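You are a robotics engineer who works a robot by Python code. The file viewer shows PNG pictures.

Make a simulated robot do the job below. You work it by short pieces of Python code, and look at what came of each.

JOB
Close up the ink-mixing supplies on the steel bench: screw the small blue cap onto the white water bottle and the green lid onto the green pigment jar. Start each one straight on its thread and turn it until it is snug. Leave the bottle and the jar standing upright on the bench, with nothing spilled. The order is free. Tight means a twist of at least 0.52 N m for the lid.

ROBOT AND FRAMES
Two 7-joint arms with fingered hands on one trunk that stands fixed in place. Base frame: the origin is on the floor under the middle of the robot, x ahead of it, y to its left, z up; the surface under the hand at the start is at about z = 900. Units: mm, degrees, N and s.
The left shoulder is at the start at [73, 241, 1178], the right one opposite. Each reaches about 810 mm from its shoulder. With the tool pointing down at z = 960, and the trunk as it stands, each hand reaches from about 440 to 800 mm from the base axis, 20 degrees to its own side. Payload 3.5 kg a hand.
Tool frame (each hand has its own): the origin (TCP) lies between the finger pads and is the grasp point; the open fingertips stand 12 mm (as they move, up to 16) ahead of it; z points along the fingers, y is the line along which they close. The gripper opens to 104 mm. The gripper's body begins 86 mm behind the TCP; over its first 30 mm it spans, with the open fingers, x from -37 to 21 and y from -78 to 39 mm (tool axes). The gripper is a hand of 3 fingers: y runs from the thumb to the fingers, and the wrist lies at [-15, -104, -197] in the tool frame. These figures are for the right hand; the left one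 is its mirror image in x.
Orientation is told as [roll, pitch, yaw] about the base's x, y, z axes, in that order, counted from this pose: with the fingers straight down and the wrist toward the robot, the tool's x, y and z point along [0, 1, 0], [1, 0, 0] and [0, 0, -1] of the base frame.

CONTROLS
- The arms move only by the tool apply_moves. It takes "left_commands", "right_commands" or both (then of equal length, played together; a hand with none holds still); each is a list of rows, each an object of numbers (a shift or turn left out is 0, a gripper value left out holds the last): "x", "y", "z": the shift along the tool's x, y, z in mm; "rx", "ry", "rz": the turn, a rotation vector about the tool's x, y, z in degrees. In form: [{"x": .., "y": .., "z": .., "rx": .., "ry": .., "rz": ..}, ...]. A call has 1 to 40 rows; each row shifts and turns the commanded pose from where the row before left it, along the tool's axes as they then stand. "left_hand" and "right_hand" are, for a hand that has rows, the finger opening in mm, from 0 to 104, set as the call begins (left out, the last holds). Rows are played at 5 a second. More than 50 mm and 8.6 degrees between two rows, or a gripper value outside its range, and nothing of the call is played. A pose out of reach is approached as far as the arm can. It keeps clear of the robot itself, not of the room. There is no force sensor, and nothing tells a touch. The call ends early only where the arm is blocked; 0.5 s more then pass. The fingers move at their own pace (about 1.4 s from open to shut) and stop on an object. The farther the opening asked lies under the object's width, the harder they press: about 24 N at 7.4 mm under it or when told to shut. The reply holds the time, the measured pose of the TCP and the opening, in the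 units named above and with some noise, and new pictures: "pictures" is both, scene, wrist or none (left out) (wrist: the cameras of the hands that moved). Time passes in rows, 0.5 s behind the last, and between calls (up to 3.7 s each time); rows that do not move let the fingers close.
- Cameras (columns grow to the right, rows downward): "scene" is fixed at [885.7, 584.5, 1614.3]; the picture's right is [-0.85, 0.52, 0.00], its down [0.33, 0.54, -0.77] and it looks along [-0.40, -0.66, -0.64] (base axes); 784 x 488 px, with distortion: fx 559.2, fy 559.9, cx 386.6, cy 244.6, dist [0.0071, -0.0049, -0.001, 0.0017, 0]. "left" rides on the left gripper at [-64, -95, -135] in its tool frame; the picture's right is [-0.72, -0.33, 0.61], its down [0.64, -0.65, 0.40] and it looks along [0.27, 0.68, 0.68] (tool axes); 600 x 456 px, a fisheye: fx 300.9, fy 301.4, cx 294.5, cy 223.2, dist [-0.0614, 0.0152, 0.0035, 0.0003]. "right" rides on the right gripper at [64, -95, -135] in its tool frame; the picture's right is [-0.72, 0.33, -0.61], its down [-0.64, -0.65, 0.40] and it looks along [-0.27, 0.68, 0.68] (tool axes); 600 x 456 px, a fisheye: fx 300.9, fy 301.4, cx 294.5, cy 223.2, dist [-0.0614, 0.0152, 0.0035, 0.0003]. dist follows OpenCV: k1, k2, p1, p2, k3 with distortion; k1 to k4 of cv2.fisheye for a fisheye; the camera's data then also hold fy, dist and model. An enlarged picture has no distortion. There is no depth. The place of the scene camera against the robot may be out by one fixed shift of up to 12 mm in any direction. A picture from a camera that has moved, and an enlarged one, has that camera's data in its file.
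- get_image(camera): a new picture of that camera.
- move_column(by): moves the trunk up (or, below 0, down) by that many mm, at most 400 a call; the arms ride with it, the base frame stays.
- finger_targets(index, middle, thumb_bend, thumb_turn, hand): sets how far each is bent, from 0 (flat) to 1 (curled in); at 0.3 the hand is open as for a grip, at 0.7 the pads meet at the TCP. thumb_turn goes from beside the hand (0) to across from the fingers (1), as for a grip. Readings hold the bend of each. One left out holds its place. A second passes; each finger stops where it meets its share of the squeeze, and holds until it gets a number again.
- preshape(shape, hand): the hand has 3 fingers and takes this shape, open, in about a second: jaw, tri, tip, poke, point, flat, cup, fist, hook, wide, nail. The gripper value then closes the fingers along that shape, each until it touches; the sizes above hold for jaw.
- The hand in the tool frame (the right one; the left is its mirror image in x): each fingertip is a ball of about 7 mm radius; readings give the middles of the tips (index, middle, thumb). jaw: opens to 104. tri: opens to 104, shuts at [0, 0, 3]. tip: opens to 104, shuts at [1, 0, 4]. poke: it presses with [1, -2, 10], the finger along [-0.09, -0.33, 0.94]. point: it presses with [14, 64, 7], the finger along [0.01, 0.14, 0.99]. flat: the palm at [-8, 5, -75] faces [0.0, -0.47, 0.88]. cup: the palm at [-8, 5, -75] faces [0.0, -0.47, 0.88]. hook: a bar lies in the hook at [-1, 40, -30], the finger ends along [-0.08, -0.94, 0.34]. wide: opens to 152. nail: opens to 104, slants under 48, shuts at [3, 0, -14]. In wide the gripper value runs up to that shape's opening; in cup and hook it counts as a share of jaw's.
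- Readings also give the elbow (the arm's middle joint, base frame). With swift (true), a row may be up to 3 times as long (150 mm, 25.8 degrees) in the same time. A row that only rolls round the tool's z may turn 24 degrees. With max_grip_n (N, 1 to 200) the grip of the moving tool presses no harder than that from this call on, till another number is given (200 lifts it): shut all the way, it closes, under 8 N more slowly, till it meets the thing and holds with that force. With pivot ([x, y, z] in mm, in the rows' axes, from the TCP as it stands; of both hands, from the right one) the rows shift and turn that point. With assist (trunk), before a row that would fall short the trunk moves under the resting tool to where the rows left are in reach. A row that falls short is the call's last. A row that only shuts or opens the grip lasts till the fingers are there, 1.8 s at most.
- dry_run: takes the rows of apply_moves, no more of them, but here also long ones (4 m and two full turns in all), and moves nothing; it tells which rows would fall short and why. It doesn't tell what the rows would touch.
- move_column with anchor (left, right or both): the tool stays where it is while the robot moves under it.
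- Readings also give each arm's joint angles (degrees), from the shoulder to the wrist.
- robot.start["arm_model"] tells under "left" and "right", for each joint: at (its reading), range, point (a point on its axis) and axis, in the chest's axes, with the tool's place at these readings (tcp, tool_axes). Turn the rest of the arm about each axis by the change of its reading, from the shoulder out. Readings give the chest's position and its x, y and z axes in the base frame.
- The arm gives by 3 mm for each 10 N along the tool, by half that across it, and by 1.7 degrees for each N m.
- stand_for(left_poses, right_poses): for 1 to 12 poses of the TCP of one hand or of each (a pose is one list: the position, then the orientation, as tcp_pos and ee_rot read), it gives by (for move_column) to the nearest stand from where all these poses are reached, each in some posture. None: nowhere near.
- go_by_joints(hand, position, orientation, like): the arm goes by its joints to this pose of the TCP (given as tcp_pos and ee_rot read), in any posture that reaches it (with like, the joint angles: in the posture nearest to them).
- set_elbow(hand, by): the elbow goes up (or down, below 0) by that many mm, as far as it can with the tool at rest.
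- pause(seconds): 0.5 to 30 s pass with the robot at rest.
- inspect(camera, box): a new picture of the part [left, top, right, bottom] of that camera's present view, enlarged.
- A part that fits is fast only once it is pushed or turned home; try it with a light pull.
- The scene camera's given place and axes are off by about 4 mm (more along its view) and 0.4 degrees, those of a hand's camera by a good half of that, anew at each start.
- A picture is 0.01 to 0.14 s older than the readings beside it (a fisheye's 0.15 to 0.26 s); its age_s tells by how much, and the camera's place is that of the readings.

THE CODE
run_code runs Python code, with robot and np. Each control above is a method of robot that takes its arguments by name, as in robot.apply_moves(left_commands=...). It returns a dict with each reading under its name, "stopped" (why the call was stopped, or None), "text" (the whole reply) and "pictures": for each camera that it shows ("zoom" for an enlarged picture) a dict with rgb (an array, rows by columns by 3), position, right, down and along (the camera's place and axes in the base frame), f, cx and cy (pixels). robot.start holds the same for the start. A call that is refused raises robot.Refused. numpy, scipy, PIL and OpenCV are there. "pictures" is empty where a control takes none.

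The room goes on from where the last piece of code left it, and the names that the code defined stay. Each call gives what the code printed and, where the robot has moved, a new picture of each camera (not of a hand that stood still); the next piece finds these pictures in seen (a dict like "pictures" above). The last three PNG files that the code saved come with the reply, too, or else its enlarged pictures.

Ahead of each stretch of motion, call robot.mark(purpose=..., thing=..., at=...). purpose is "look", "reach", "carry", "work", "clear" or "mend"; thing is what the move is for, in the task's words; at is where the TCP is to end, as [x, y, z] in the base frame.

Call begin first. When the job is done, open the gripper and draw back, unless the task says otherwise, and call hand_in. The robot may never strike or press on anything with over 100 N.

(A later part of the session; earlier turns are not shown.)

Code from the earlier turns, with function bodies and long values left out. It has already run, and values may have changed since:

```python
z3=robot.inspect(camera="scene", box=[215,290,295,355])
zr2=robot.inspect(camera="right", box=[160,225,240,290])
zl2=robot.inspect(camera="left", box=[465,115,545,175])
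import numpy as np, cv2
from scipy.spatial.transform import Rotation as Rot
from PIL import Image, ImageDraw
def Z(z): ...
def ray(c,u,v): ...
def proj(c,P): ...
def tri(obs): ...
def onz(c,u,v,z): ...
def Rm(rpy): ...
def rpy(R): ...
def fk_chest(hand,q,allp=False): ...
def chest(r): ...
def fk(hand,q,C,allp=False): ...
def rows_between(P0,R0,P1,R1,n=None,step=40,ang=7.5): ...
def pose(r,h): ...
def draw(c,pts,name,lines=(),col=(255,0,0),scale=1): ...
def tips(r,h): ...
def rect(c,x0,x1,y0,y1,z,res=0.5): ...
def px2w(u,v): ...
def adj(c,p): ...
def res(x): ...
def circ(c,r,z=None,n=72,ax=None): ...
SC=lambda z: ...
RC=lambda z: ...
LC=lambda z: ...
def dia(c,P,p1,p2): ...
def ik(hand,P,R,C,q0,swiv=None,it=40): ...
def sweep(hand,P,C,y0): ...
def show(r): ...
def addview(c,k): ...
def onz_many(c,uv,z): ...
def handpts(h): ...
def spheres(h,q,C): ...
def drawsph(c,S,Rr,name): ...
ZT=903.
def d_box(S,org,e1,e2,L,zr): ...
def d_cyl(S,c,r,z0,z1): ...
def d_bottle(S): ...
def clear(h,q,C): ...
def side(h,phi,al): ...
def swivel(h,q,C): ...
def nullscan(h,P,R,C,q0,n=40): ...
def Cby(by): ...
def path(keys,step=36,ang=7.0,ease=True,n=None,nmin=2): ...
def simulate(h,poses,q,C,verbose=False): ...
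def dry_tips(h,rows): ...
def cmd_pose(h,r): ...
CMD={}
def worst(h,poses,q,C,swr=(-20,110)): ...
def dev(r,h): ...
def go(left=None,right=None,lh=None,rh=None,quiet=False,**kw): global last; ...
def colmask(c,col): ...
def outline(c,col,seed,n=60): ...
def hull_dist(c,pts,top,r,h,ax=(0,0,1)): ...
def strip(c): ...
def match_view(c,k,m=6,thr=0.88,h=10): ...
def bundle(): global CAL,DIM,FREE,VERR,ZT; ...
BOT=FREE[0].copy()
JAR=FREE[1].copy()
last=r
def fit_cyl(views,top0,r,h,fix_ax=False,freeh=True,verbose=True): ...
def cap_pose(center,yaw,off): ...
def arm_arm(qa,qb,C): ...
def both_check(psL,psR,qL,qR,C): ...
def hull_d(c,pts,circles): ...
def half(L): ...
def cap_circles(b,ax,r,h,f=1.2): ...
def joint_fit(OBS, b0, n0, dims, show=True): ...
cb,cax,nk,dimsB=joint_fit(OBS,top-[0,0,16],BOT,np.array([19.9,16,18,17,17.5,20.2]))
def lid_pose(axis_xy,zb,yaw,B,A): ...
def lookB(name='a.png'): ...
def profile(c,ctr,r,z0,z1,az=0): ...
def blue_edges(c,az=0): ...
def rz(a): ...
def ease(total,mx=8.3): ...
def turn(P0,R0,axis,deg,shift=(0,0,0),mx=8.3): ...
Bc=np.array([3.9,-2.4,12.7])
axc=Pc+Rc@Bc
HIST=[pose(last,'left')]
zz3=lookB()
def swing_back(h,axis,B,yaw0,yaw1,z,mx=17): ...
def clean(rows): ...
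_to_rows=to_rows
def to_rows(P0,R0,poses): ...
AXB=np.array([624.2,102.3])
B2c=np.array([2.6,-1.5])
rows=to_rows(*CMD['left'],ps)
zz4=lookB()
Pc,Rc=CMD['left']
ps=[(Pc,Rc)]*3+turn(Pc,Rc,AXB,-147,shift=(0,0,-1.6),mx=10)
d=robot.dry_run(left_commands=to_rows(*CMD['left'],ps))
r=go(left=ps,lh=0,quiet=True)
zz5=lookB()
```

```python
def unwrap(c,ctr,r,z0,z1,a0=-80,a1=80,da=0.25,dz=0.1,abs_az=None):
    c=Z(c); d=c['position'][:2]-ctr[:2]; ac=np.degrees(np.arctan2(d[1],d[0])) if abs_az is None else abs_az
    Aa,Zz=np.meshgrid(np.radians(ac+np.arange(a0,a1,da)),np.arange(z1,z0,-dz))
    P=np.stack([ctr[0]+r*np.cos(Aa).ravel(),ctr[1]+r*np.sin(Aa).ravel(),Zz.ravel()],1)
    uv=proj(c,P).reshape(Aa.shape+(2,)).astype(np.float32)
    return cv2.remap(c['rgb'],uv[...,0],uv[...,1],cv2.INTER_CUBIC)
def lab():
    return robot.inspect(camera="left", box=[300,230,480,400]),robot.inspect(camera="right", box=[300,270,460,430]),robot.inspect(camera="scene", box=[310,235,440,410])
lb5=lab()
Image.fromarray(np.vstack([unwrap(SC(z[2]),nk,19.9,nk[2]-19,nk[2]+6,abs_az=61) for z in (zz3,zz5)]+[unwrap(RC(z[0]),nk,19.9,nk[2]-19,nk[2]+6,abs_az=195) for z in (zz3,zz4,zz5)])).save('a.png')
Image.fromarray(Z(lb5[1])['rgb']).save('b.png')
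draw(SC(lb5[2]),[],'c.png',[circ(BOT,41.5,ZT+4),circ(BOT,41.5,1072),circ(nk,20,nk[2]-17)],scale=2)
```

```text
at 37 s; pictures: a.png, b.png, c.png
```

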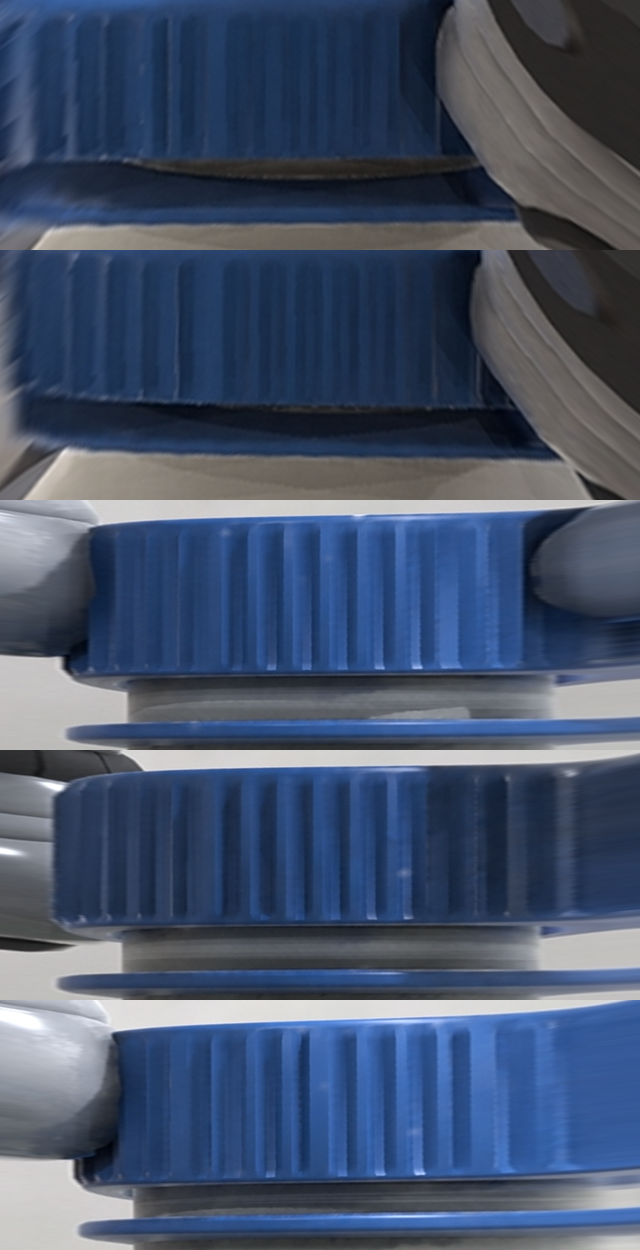

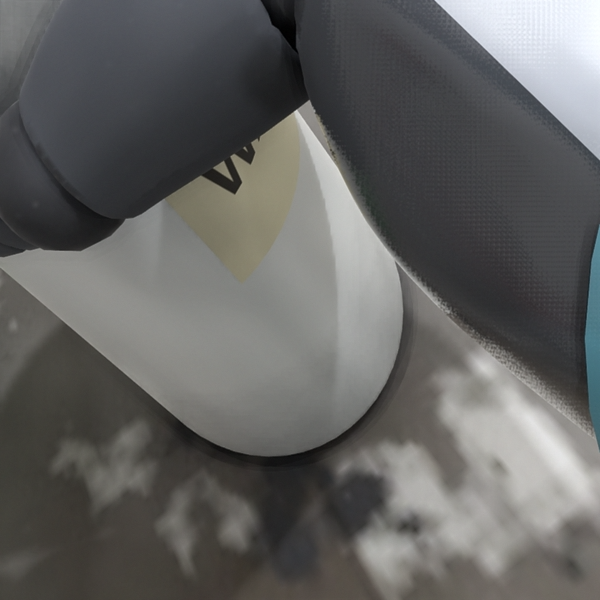

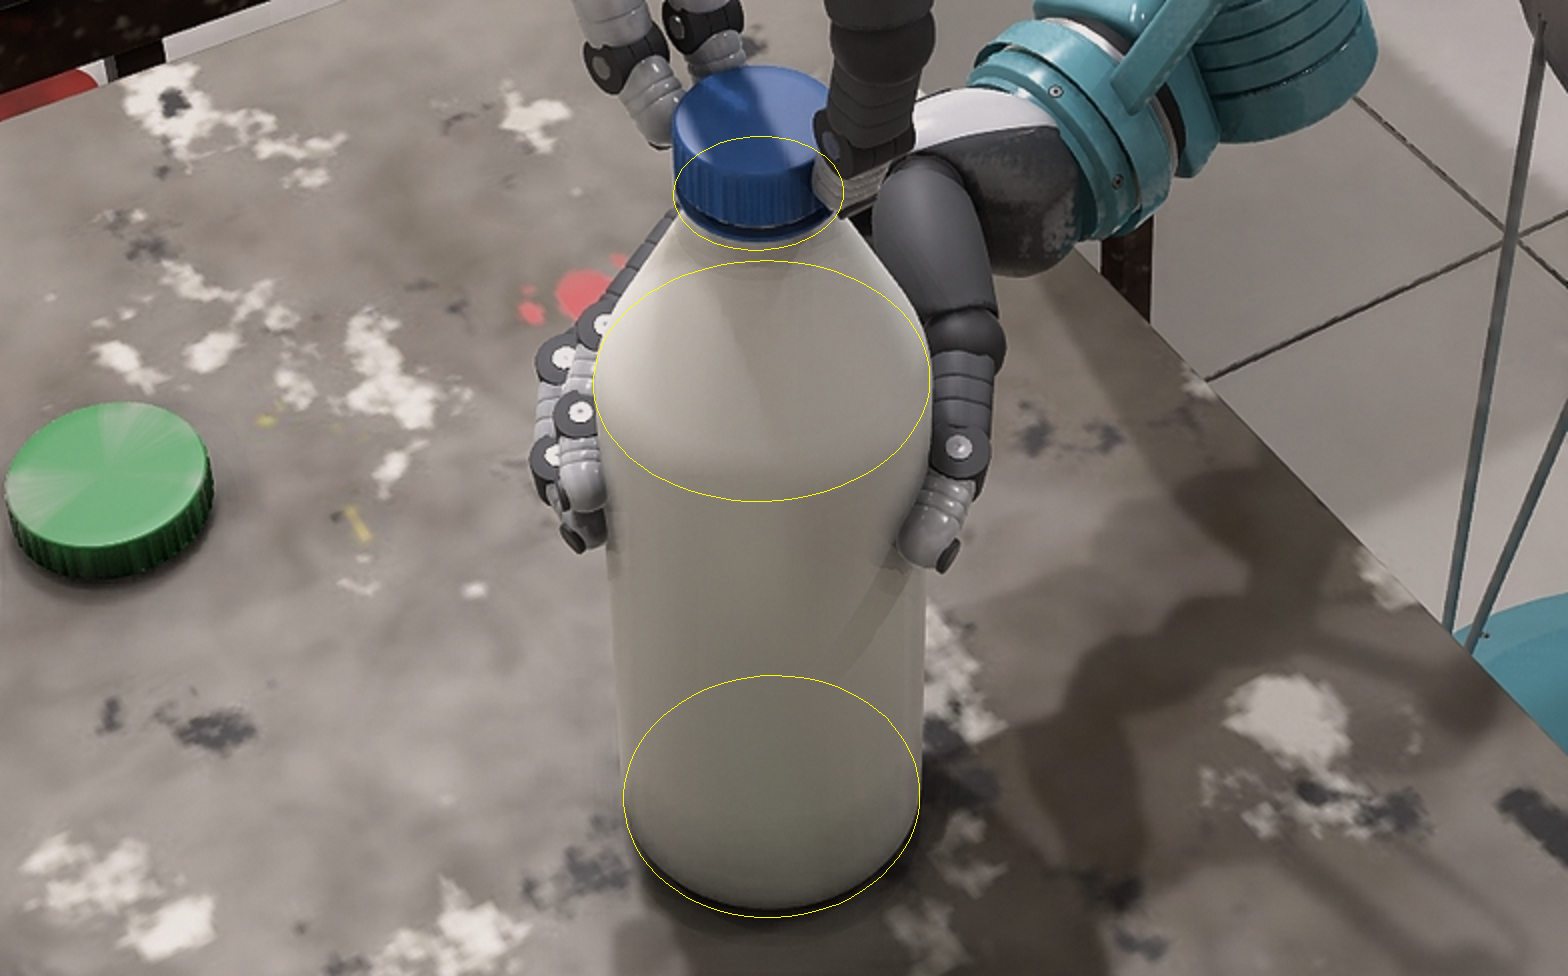

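```python
AXn=np.array([622.8,101.0])
psL=turn(*CMD['left'],AXB,-4,mx=1.5); psR=turn(*CMD['right'],AXn,8,mx=3)
n=max(len(psL),len(psR)); print(len(psL),len(psR))
d=robot.dry_run(left_commands=to_rows(*CMD['left'],psL+[psL[-1]]*(n-len(psL))),right_commands=to_rows(*CMD['right'],psR+[psR[-1]]*(n-len(psR)))); print(d['text']); assert 'every row is in reach' in d['text']
r=go(left=psL,right=psR,quiet=True); print(r['left_tcp_pos'],r['left_ee_rot'],r['left_fingertips'],r['right_ee_rot'],r['right_fingertips'])
zz6=lookB('c.png'); print([blue_edges(RC(zz6[0]),a) for a in (-40,0,40)])
lb6=lab()
Image.fromarray(np.vstack([unwrap(SC(z[2]),AXn,19.9,nk[2]-19,nk[2]+6,abs_az=61) for z in (zz5,zz6)]+[unwrap(RC(z[0]),AXn,19.9,nk[2]-19,nk[2]+6,abs_az=195) for z in (zz5,zz6)])).save('a.png')
Image.fromarray(np.hstack([Z(lb5[1])['rgb'],Z(lb6[1])['rgb']])).save('b.png')
```

```text
5 5
every row is in reach
left fingertips at the last pose, as now bent (base frame): [[618.0, 78.0, 1144.0], [636.0, 81.0, 1144.0], [615.0, 124.0, 1145.0]]
right fingertips at the last pose, as now bent (base frame): [[668.0, 91.0, 1040.0], [667.0, 88.0, 1022.0], [594.0, 135.0, 1035.0]]
left measured-commanded [ 4.69 -1.22  0.6 ] [-0.4  -0.03  1.6 ] open 27.9
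right measured-commanded [ 1.71 -0.11  0.8 ] [-0.08  0.05 -1.5 ] open 71.0
[626.4, 99.4, 1148.8] [0.0, -0.4, -84.4] [[-6.4, 22.3, 3.9], [12.2, 20.4, 3.9], [-7.3, -23.4, 2.2]] [77.9, 0.0, -33.5] [[6.7, 43.3, 3.8], [-11.0, 43.8, 3.9], [1.5, -42.5, 3.1]]
[array([-17.9 , -15.95, -12.95,   2.95]), array([-17.85, -15.25, -12.5 ,   3.75]), array([-17.55, -15.  , -13.2 ,   4.15])]
at 39 s; pictures: scene, right, left, c.png, a.png, b.png
```

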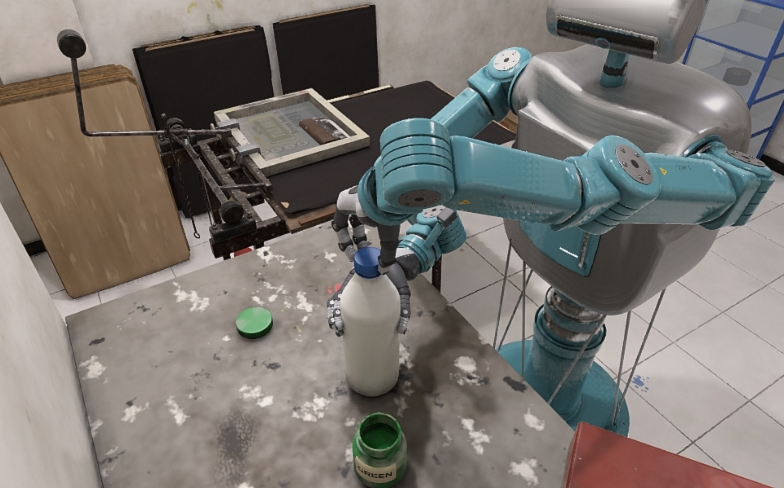

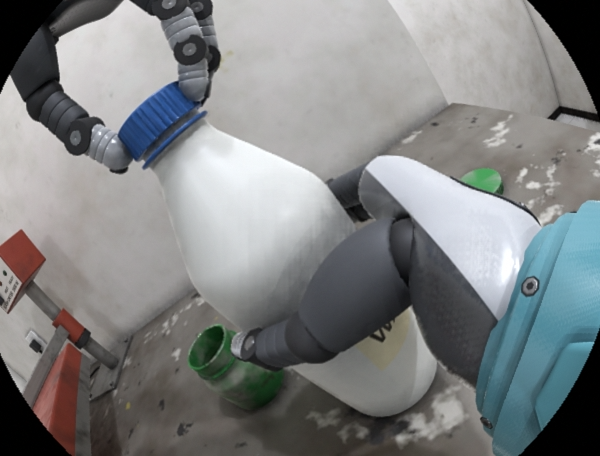

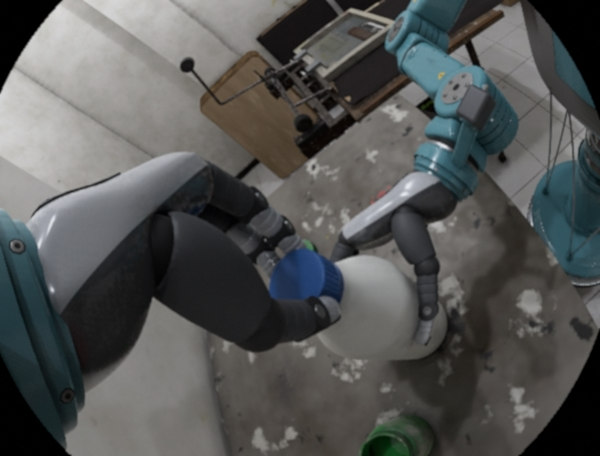

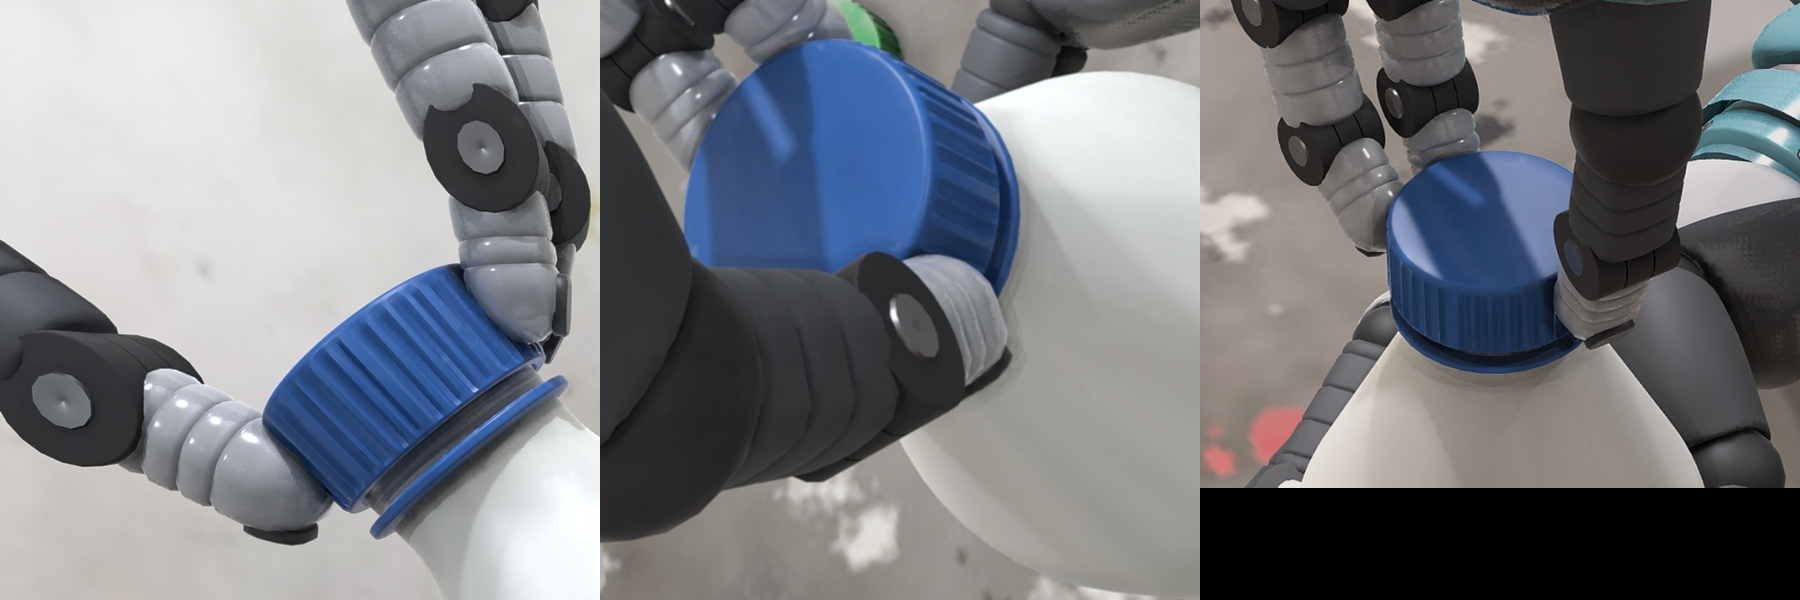

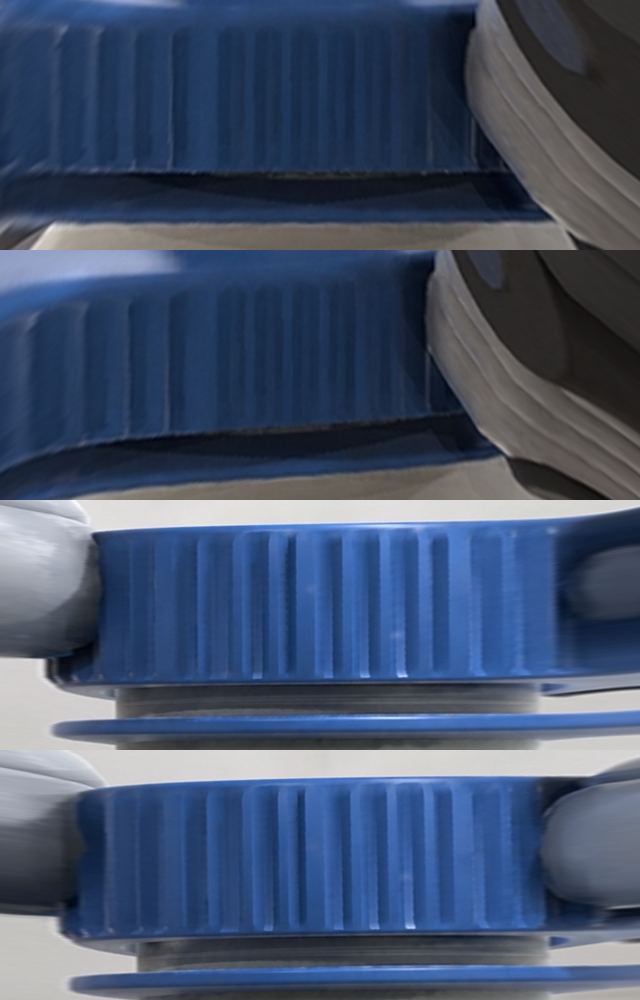

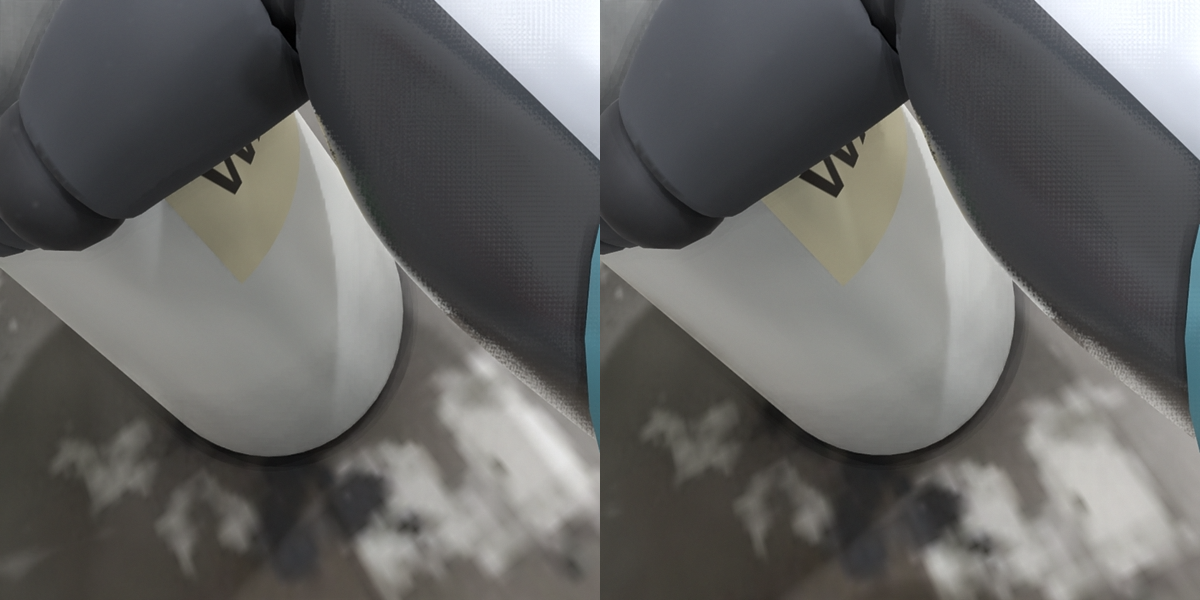

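```python
Pc,Rc=CMD['left']
ps=[(Pc,Rc),(Pc,Rc)]+path([(Pc,Rc),(Pc+[-2,4,22],Rm([0,0,-78])),(Pc+[-12,30,42],Rm([0,0,-62]))],step=20,ang=7)
d=robot.dry_run(left_commands=to_rows(*CMD['left'],ps)); print(len(ps),d['text']); assert 'every row is in reach' in d['text']
robot.mark(purpose="clear",thing="small blue cap",at=ps[-1][0].round().tolist())
r=go(left=ps,lh=104,quiet=True)
zz7=lookB('c.png'); print([blue_edges(RC(zz7[0]),a) for a in (-40,0,40)])
lb7=lab()
draw(SC(lb7[2]),[],'a.png',[circ(BOT,41.5,ZT+4),circ(BOT,41.5,1072),circ(nk,20,nk[2]-17)],scale=2)
```

```text
8 every row is in reach
left fingertips at the last pose, as now bent (base frame): [[616.0, 108.0, 1186.0], [631.0, 118.0, 1186.0], [593.0, 148.0, 1187.0]]
left measured-commanded [ 1.39 -0.82  0.  ] [0.13 0.18 0.3 ] open 97.0
right measured-commanded [-0.59  1.39 -0.8 ] [ 0.22 -0.02 -0.1 ] open 70.5
[array([-18.3 , -16.55, -13.45,   2.  ]), array([-18.1 , -15.65, -12.8 ,   3.9 ]), array([-17.9 , -15.15, -12.25,   4.95])]
at 47 s; pictures: scene, left, c.png, a.png
```

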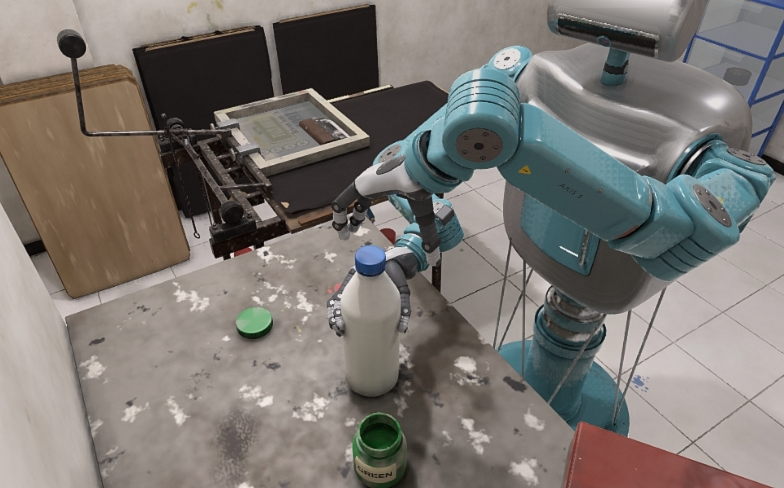

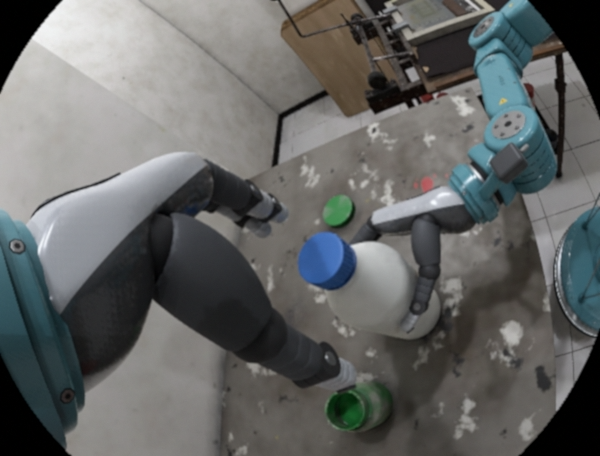

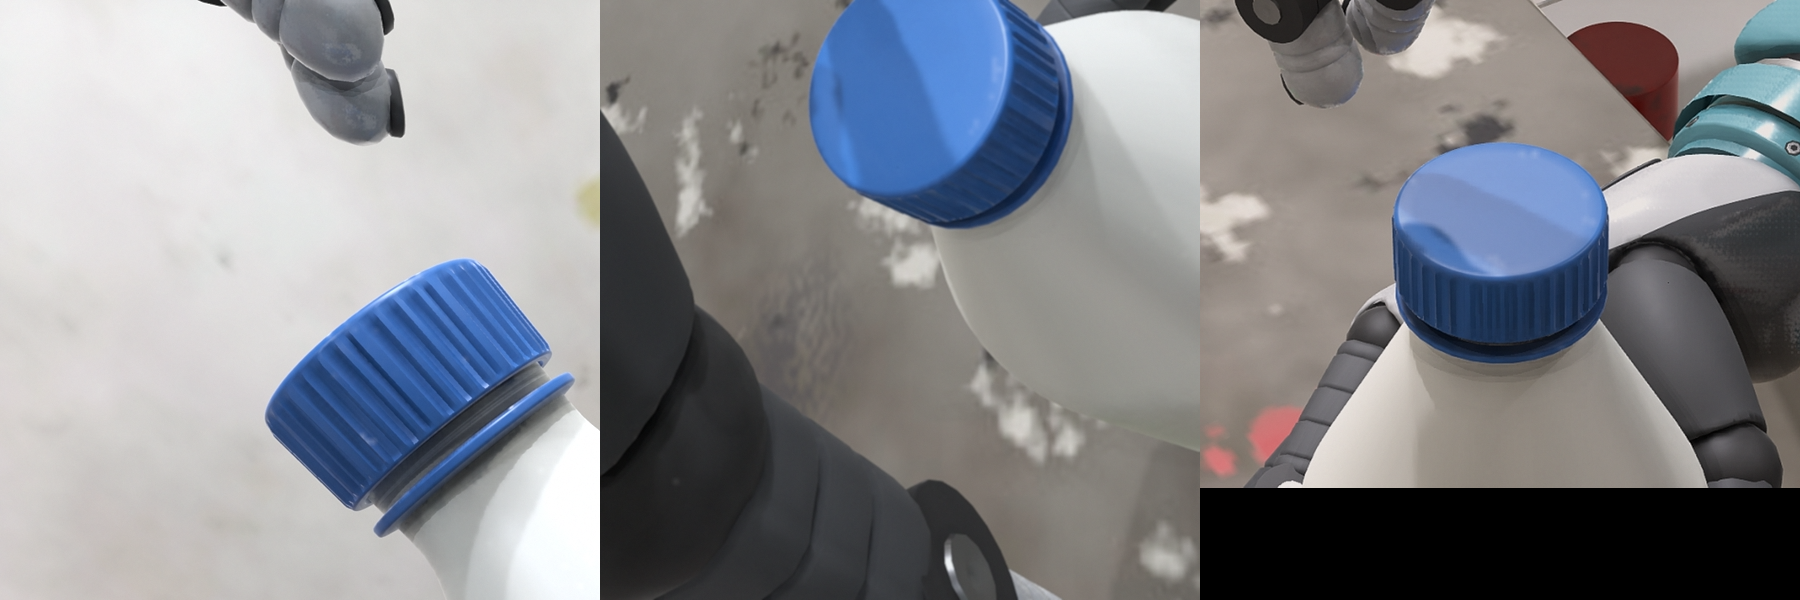

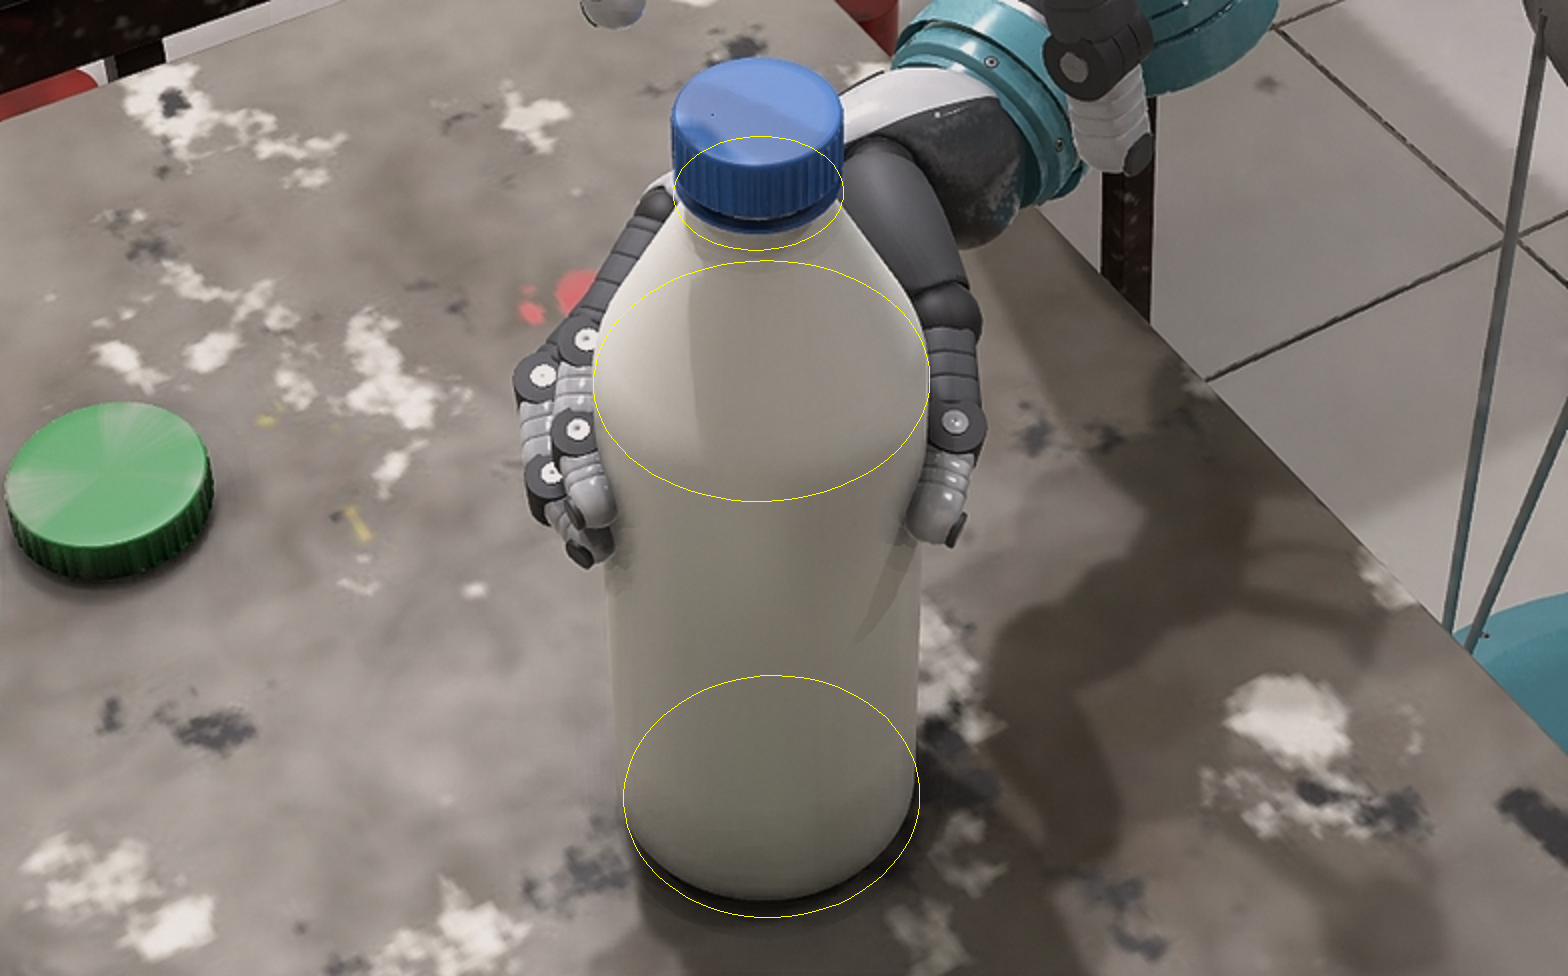

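```python
BOT0=BOT.copy()
bt=onz(SC(zz7[2]),1500-1200+92,211,1152.5); print('cap top',bt); BOT=np.r_[bt[:2],1152.5]
C2=chest(last); qL=np.array(last['left_joint angles']); qR=np.array(last['right_joint angles']); print(qL,qR,last['left_elbow'],swivel('left',qL,C2))
# lid place from the scene camera (top face centre) and the earlier hand views
print('lid',tri([(SC(z3),384,225),(RC(zr2),327,284),(LC(zl2),238,321)]),onz(SC(z3),384,224.5,ZT+14))
phiJ,alJ=-27,25
RJ=side('left',phiJ,alJ); zhJ=np.array([np.cos(np.radians(phiJ)),np.sin(np.radians(phiJ)),0])
PJ=np.r_[JAR[:2],935]+5*zhJ+1.0*RJ[:,1]; PJpre=PJ-72*zhJ+[0,0,22]
def slerp(Ra,Rb,t): return Ra@Rot.from_rotvec(t*Rot.from_matrix(Ra.T@Rb).as_rotvec()).as_matrix()
PL,RL=CMD['left']; print(np.degrees(Rot.from_matrix(RL.T@RJ).magnitude()))
psL=path([CMD['left'],([585,215,1165],slerp(RL,RJ,0.3)),([590,262,1050],slerp(RL,RJ,0.72)),(PJpre,RJ)],ang=7.6)
q=simulate('left',psL,qL,C2,True)
psL2=path([(PJpre,RJ),(PJ,RJ)],step=20); simulate('left',psL2,q,C2,True)
print(robot.dry_run(left_commands=to_rows(*CMD['left'],psL+psL2))['text'])
worst('left',psL[3::2],qL,C2)
```

```text
cap top [ 621.88   98.51 1152.5 ]
[115.2  21.4 -64.8  51.9  99.8 -89.9 -25. ] [ 68.5   8.5 -69.5  94.  -10.4 -60.1 149. ] [358.1, 324.3, 1239.2] 67.3131165658738
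lid (array([ 742.32, -100.34,  915.77]), [array([ 0.3, -0.6,  0.5]), array([ 0.2, -0.1,  0.1]), array([-0.4,  0.7, -0.6])]) [742.33 -98.41 916.82]
134.16132504133665
[ 607.  137. 1190.] [ -1.  -1. -60.] 0.0 [114.  24. -64.  56. 100. -89. -22.] {'dryer': 173, 'table': 277, 'bottle': 26}
[ 602.  151. 1189.] [ -2.  -4. -55.] 0.0 [112.  30. -63.  63. 100. -86. -16.] {'dryer': 159, 'table': 268, 'bottle': 28}
[ 596.  169. 1185.] [ -5.  -7. -49.] 0.0 [110.  37. -62.  72. 100. -82.  -8.] {'dryer': 142, 'table': 257, 'bottle': 29}
[ 591.  186. 1180.] [ -8. -11. -43.] 0.0 [107.  43. -61.  79.  99. -77.  -1.] {'dryer': 129, 'table': 249, 'bottle': 34}
[ 587.  200. 1174.] [-11. -13. -36.] 0.0 [104.  48. -60.  85.  98. -72.   6.] {'dryer': 119, 'table': 243, 'bottle': 45}
[ 585.  212. 1167.] [-15. -16. -29.] 0.0 [101.  53. -59.  91.  96. -67.  13.] {'dryer': 112, 'table': 241, 'bottle': 57}
[ 585.  221. 1160.] [-19. -18. -22.] 0.0 [ 99.  57. -59.  96.  93. -62.  21.] {'dryer': 108, 'table': 241, 'bottle': 70}
[ 585.  229. 1149.] [-23. -19. -15.] 0.0 [ 96.  61. -60. 101.  89. -57.  30.] {'dryer': 107, 'table': 235, 'bottle': 83}
[ 586.  238. 1135.] [-28. -20.  -7.] 0.0 [ 93.  65. -60. 106.  84. -51.  40.] {'dryer': 107, 'table': 220, 'bottle': 96}
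[ 586.  245. 1120.] [-33. -20.   1.] 0.0 [ 89.  69. -61. 110.  76. -46.  51.] {'dryer': 109, 'table': 203, 'bottle': 105}
[ 587.  252. 1103.] [-37. -20.   8.] 0.0 [ 86.  71. -62. 114.  66. -42.  65.] {'dryer': 110, 'table': 186, 'bottle': 111}
[ 588.  257. 1085.] [-42. -19.  16.] 0.0 [ 81.  73. -62. 118.  54. -41.  81.] {'dryer': 89, 'table': 168, 'bottle': 116}
[ 589.  260. 1067.] [-46. -18.  23.] 0.0 [ 76.  73. -62. 121.  41. -42.  97.] {'dryer': 69, 'table': 150, 'bottle': 111}
[ 590.  262. 1050.] [-50. -16.  30.] 0.0 [ 71.  73. -61. 123.  29. -45. 111.] {'dryer': 54, 'table': 134, 'bottle': 105}
[ 593.  263. 1033.] [-54. -13.  37.] 0.0 [ 66.  71. -60. 125.  19. -50. 123.] {'dryer': 41, 'table': 118, 'bottle': 97}
[ 599.  263. 1015.] [-57. -11.  44.] 0.0 [ 63.  67. -60. 124.  12. -55. 132.] {'dryer': 31, 'table': 103, 'bottle': 88}
[608. 264. 997.] [-60.  -7.  50.] 0.0 [ 59.  63. -59. 123.   6. -61. 139.] {'dryer': 29, 'table': 87, 'bottle': 78}
[618. 264. 978.] [-63.  -4.  56.] 0.0 [ 57.  58. -59. 120.   1. -66. 146.] {'dryer': 36, 'table': 70, 'bottle': 69}
[626. 264. 964.] [-64.  -1.  61.] 0.0 [ 55.  55. -59. 117.  -2. -69. 150.] {'dryer': 42, 'table': 58, 'bottle': 64}
[629. 264. 957.] [-65.   0.  63.] 0.0 [ 55.  53. -59. 116.  -3. -70. 152.] {'dryer': 45, 'table': 52, 'bottle': 62}
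left rows 20 max ik err 0.0 {'dryer': 29, 'table': 52, 'bottle': 26}
[635. 261. 955.] [-65.   0.  63.] 0.0 [ 55.  52. -59. 115.  -4. -70. 152.] {'dryer': 51, 'table': 51, 'bottle': 58}
[646. 255. 951.] [-65.   0.  63.] 0.0 [ 56.  49. -60. 112.  -4. -69. 151.] {'dryer': 59, 'table': 47, 'bottle': 52}
[661. 248. 946.] [-65.   0.  63.] 0.0 [ 57.  46. -60. 107.  -5. -68. 151.] {'dryer': 68, 'table': 41, 'bottle': 45}
[677. 240. 941.] [-65.   0.  63.] 0.0 [ 58.  43. -61. 103.  -5. -67. 150.] {'dryer': 64, 'table': 36, 'bottle': 41}
[688. 234. 937.] [-65.   0.  63.] 0.0 [ 59.  41. -61.  99.  -6. -66. 150.] {'dryer': 60, 'table': 32, 'bottle': 40}
[693. 231. 935.] [-65.   0.  63.] 0.0 [ 59.  40. -61.  98.  -6. -65. 150.] {'dryer': 59, 'table': 30, 'bottle': 40}
left rows 6 max ik err 0.0 {'dryer': 51, 'table': 30, 'bottle': 40}
every row is in reach
left fingertips at the last pose, as now bent (base frame): [[725.0, 279.0, 939.0], [720.0, 284.0, 923.0], [668.0, 177.0, 934.0]]
[ 591.  186. 1180.] sw 4 107 {'dryer': 81, 'table': 151, 'bottle': 34}
[ 585.  212. 1167.] sw -3 108 {'dryer': 59, 'table': 113, 'bottle': 57}
[ 585.  229. 1149.] sw -14 110 {'dryer': 56, 'table': 82, 'bottle': 83}
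[ 586.  245. 1120.] sw -16 110 {'dryer': 66, 'table': 59, 'bottle': 105}
[ 588.  257. 1085.] sw -18 110 {'dryer': 72, 'table': 61, 'bottle': 116}
[ 590.  262. 1050.] sw -16 108 {'dryer': 54, 'table': 86, 'bottle': 105}
[ 599.  263. 1015.] sw -12 108 {'dryer': 31, 'table': 88, 'bottle': 88}
[618. 264. 978.] sw -11 103 {'dryer': 36, 'table': 69, 'bottle': 69}
[629. 264. 957.] sw -18 94 {'dryer': 45, 'table': 52, 'bottle': 62}
at 49 s; pictures: scene
```

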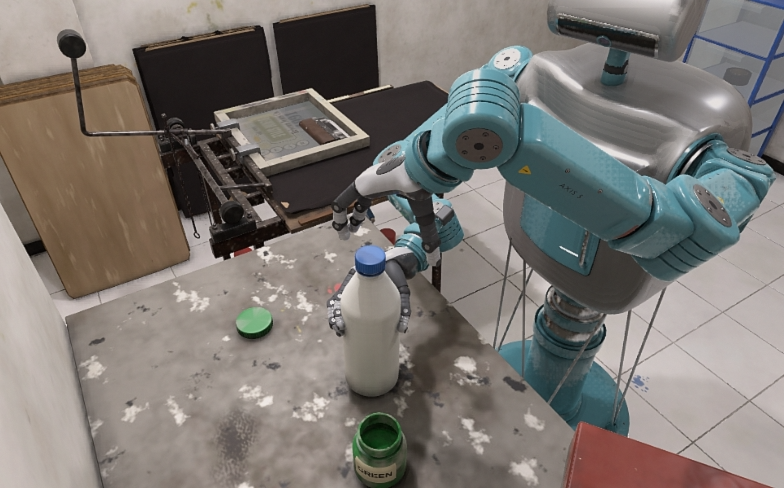

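```python
LID=np.array([742.3,-99.3,916.3])
psL=path([CMD['left'],([585,208,1165],slerp(RL,RJ,0.3)),([592,245,1050],slerp(RL,RJ,0.72)),(PJpre+[0,-4,0],RJ)],ang=7.6,n=24)
PR,RR=CMD['right']; zr_=RR[:,2].copy(); zr_[2]=0; zr_/=np.linalg.norm(zr_)
RLid=Rm([0,0,18]); Bl=np.array([-2.2,-0.5,0]); Plid=LID-RLid@Bl; Plid[2]=916
psR=[CMD['right']]*2+path([CMD['right'],(PR-45*zr_,RR),(PR-92*zr_+[8,-8,0],slerp(RR,RLid,0.08)),([640,-60,1010],slerp(RR,RLid,0.6)),(Plid+[-6,0,38],RLid)],ang=7.6,step=30,n=22)
q=simulate('right',psR,qR,C2,True); simulate('left',psL,qL,C2)
both_check(psL,psR,qL,qR,C2)
print(robot.dry_run(right_commands=to_rows(*CMD['right'],psR+path([psR[-1],(Plid,RLid)],step=12)))['text'])
d=robot.dry_run(left_commands=to_rows(*CMD['left'],psL),right_commands=to_rows(*CMD['right'],psR)); print(d['text'])
```

```text
[ 630.  110. 1035.] [ 78.   0. -32.] 0.0 [ 69.   9. -69.  94. -10. -60. 149.] {'dryer': 230, 'table': 64, 'bottle': 5}
[ 630.  110. 1035.] [ 78.   0. -32.] 0.0 [ 69.   9. -69.  94. -10. -60. 149.] {'dryer': 230, 'table': 64, 'bottle': 5}
[ 625.  104. 1035.] [ 78.   0. -32.] 0.0 [ 68.  10. -69.  97. -10. -61. 149.] {'dryer': 234, 'table': 64, 'bottle': 8}
[ 616.   91. 1035.] [ 78.   0. -32.] 0.0 [ 67.  13. -69. 101. -10. -62. 149.] {'dryer': 244, 'table': 63, 'bottle': 8}
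[ 606.   72. 1035.] [ 78.   0. -32.] 0.0 [ 66.  16. -69. 105.  -9. -63. 148.] {'dryer': 259, 'table': 66, 'bottle': 14}
[ 597.   52. 1035.] [ 76.  -1. -31.] 0.0 [ 67.  21. -69. 110.  -6. -63. 146.] {'dryer': 278, 'table': 79, 'bottle': 26}
[ 590.   31. 1035.] [ 73.  -2. -29.] 0.0 [ 68.  26. -69. 114.  -2. -63. 143.] {'dryer': 298, 'table': 90, 'bottle': 40}
[ 589.   17. 1035.] [ 70.  -3. -27.] 0.0 [ 70.  30. -69. 116.   3. -62. 139.] {'dryer': 315, 'table': 103, 'bottle': 49}
[ 591.    4. 1034.] [ 65.  -5. -24.] 0.0 [ 73.  33. -71. 116.  10. -59. 134.] {'dryer': 330, 'table': 116, 'bottle': 58}
[ 595.   -7. 1032.] [ 61.  -6. -21.] 0.0 [ 77.  35. -72. 115.  16. -57. 128.] {'dryer': 344, 'table': 123, 'bottle': 65}
[ 600.  -17. 1030.] [ 56.  -7. -18.] 0.0 [ 80.  37. -74. 113.  22. -55. 122.] {'dryer': 358, 'table': 121, 'bottle': 72}
[ 606.  -27. 1027.] [ 51.  -8. -15.] 0.0 [ 84.  38. -76. 111.  29. -53. 115.] {'dryer': 371, 'table': 118, 'bottle': 79}
[ 613.  -35. 1023.] [ 47.  -9. -12.] 0.0 [ 88.  39. -78. 108.  35. -51. 108.] {'dryer': 384, 'table': 116, 'bottle': 86}
[ 621.  -43. 1020.] [42. -9. -9.] 0.0 [ 91.  39. -81. 105.  41. -49. 100.] {'dryer': 396, 'table': 113, 'bottle': 93}
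[ 629.  -51. 1016.] [37. -9. -6.] 0.0 [ 94.  38. -83. 101.  47. -48.  92.] {'dryer': 408, 'table': 110, 'bottle': 100}
[ 637.  -58. 1011.] [32. -9. -3.] 0.0 [ 97.  37. -85.  97.  53. -48.  84.] {'dryer': 420, 'table': 107, 'bottle': 108}
[ 646.  -65. 1007.] [28. -8.  1.] 0.0 [ 99.  35. -87.  93.  59. -48.  76.] {'dryer': 432, 'table': 104, 'bottle': 116}
[ 657.  -71. 1001.] [23. -7.  4.] 0.0 [100.  33. -89.  87.  64. -49.  67.] {'dryer': 433, 'table': 99, 'bottle': 123}
[670. -77. 993.] [18. -6.  7.] 0.0 [101.  30. -90.  81.  68. -49.  58.] {'dryer': 432, 'table': 93, 'bottle': 131}
[685. -83. 985.] [14. -5. 10.] 0.0 [102.  27. -91.  74.  72. -50.  49.] {'dryer': 432, 'table': 87, 'bottle': 122}
[700. -88. 975.] [ 9. -4. 13.] 0.0 [102.  22. -92.  65.  76. -51.  39.] {'dryer': 432, 'table': 79, 'bottle': 114}
[717. -93. 965.] [ 5. -2. 15.] 0.0 [101.  17. -92.  55.  79. -52.  29.] {'dryer': 432, 'table': 71, 'bottle': 107}
[730. -96. 958.] [ 2. -1. 17.] 0.0 [101.  12. -92.  44.  81. -53.  19.] {'dryer': 432, 'table': 65, 'bottle': 102}
[736. -97. 954.] [ 0.  0. 18.] 0.0 [100.   9. -91.  38.  83. -53.  15.] {'dryer': 432, 'table': 62, 'bottle': 101}
right rows 24 max ik err 0.0 {'dryer': 230, 'table': 62, 'bottle': 5}
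left rows 24 max ik err 0.0 {'dryer': 38, 'table': 52, 'bottle': 26}
arm-arm [115, 121, 133, 148, 156, 171, 189, 201, 210, 219, 227, 233, 240, 246, 253, 259, 267, 273, 272, 270, 269, 267, 265, 264]
every row is in reach
right fingertips at the last pose, as now bent (base frame): [[780.0, -78.0, 912.0], [787.0, -94.0, 912.0], [702.0, -110.0, 913.0]]
every row is in reach
left fingertips at the last pose, as now bent (base frame): [[660.0, 308.0, 961.0], [656.0, 313.0, 945.0], [604.0, 206.0, 957.0]]
right fingertips at the last pose, as now bent (base frame): [[774.0, -78.0, 950.0], [781.0, -94.0, 950.0], [696.0, -110.0, 951.0]]
at 51 s; pictures: scene
```

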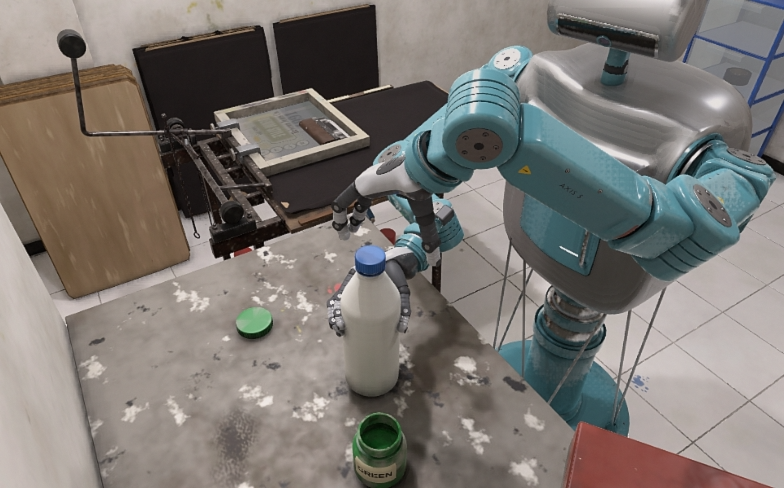

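```python
psR=[CMD['right']]+psR; psL=path([CMD['left'],([585,208,1165],slerp(RL,RJ,0.3)),([592,245,1050],slerp(RL,RJ,0.72)),(PJpre+[0,-4,0],RJ)],ang=7.6,n=25)
robot.mark(purpose="reach",thing="green lid (right hand) and green pigment jar (left hand)",at=Plid.round().tolist())
r=go(left=psL,right=psR,lh=104,rh=104)
```

```text
t: 56.5
left_tcp_pos: [628.9, 258.4, 957.7]
left_ee_rot: [-65.2, 0.2, 63.2]
left_opening: 97.0
left_shape: jaw
left_bend: [0.31, 0.3, 0.34, 0.97]
left_fingertips: [[-5.7, 57.0, 1.9], [11.1, 58.7, 4.4], [0.2, -60.1, 1.2]]
left_joint angles: [56.8, 52.9, -61.2, 116.2, -3.1, -71.5, 153.3]
left_elbow: [242.6, 466.2, 1023.5]
right_tcp_pos: [737.0, -98.0, 955.0]
right_ee_rot: [0.0, 0.1, 17.9]
right_opening: 101.2
right_shape: jaw
right_bend: [0.31, 0.3, 0.3, 0.97]
right_fingertips: [[5.8, 58.9, 2.2], [-10.9, 59.1, 4.4], [0.1, -59.4, 1.3]]
right_joint angles: [100.0, 8.5, -89.0, 38.2, 80.6, -54.5, 14.4]
right_elbow: [383.0, -254.4, 1146.8]
left joints allow a turn about the tool's z of: [100.0, -100.0]
right joints allow a turn about the tool's z of: [40.0, -10.0]
trunk travel left (down, up): [-245.0, 509.0]
chest position: [62.3, -0.2, 1151.3]
chest axes: [[0.9846, 0.0, -0.1747], [0.0, 1.0, 0.0001], [0.1747, -0.0001, 0.9846]]
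left measured-commanded [-0.38 -1.65  0.7 ] [-0.27 -0.09  0.2 ] open 97.0
right measured-commanded [ 0.9  -0.95  1.  ] [-0.03  0.1  -0.1 ] open 101.2
at 57 s; pictures: scene, right, left
```

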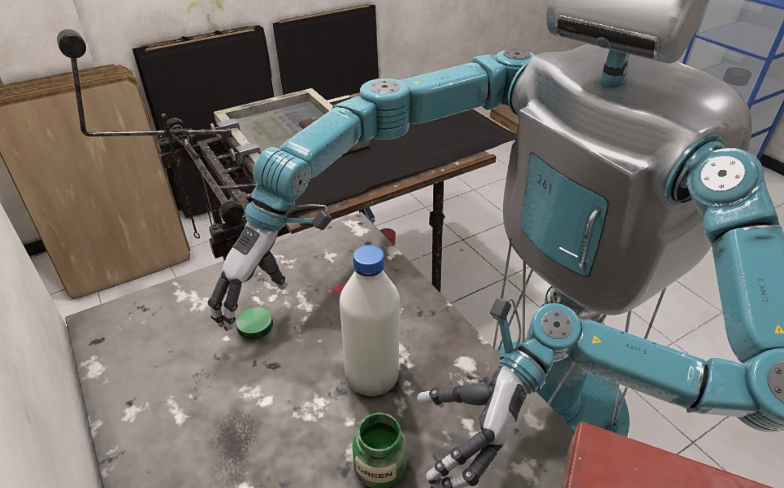

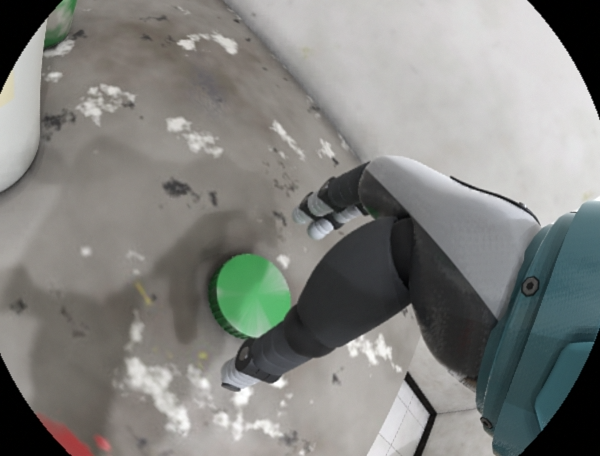

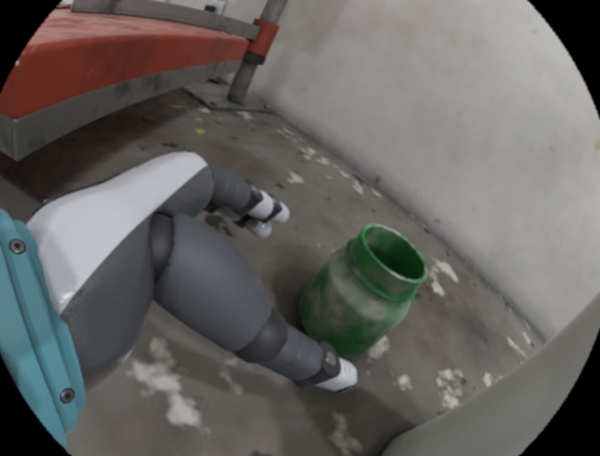

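```python
zr9=robot.inspect(camera="right", box=[190,190,350,400])
zl9=robot.inspect(camera="left", box=[250,190,450,400])
zs9=robot.inspect(camera="scene", box=[195,265,305,350])
o1=outline(zr9,'green',tuple(proj(RC(zr9),LID)[0]),120); o2=outline(z3,'green',(384,225),120)
LIDr=30.3
draw(RC(zr9),tips(last,'right'),'a.png',[circ(LID,LIDr),circ(LID,LIDr,ZT)],scale=2)
draw(LC(zl9),tips(last,'left'),'b.png',[circ(JAR,27.6),circ(JAR,27.6,JAR[2]-14),circ(JAR,35.5,JAR[2]-32),circ(JAR,35.5,ZT+4)],scale=2)
draw(SC(zs9),tips(last,'right'),'c.png',[circ(LID,LIDr),circ(LID,LIDr,ZT)])
```

```text
at 59 s; pictures: a.png, b.png, c.png
```

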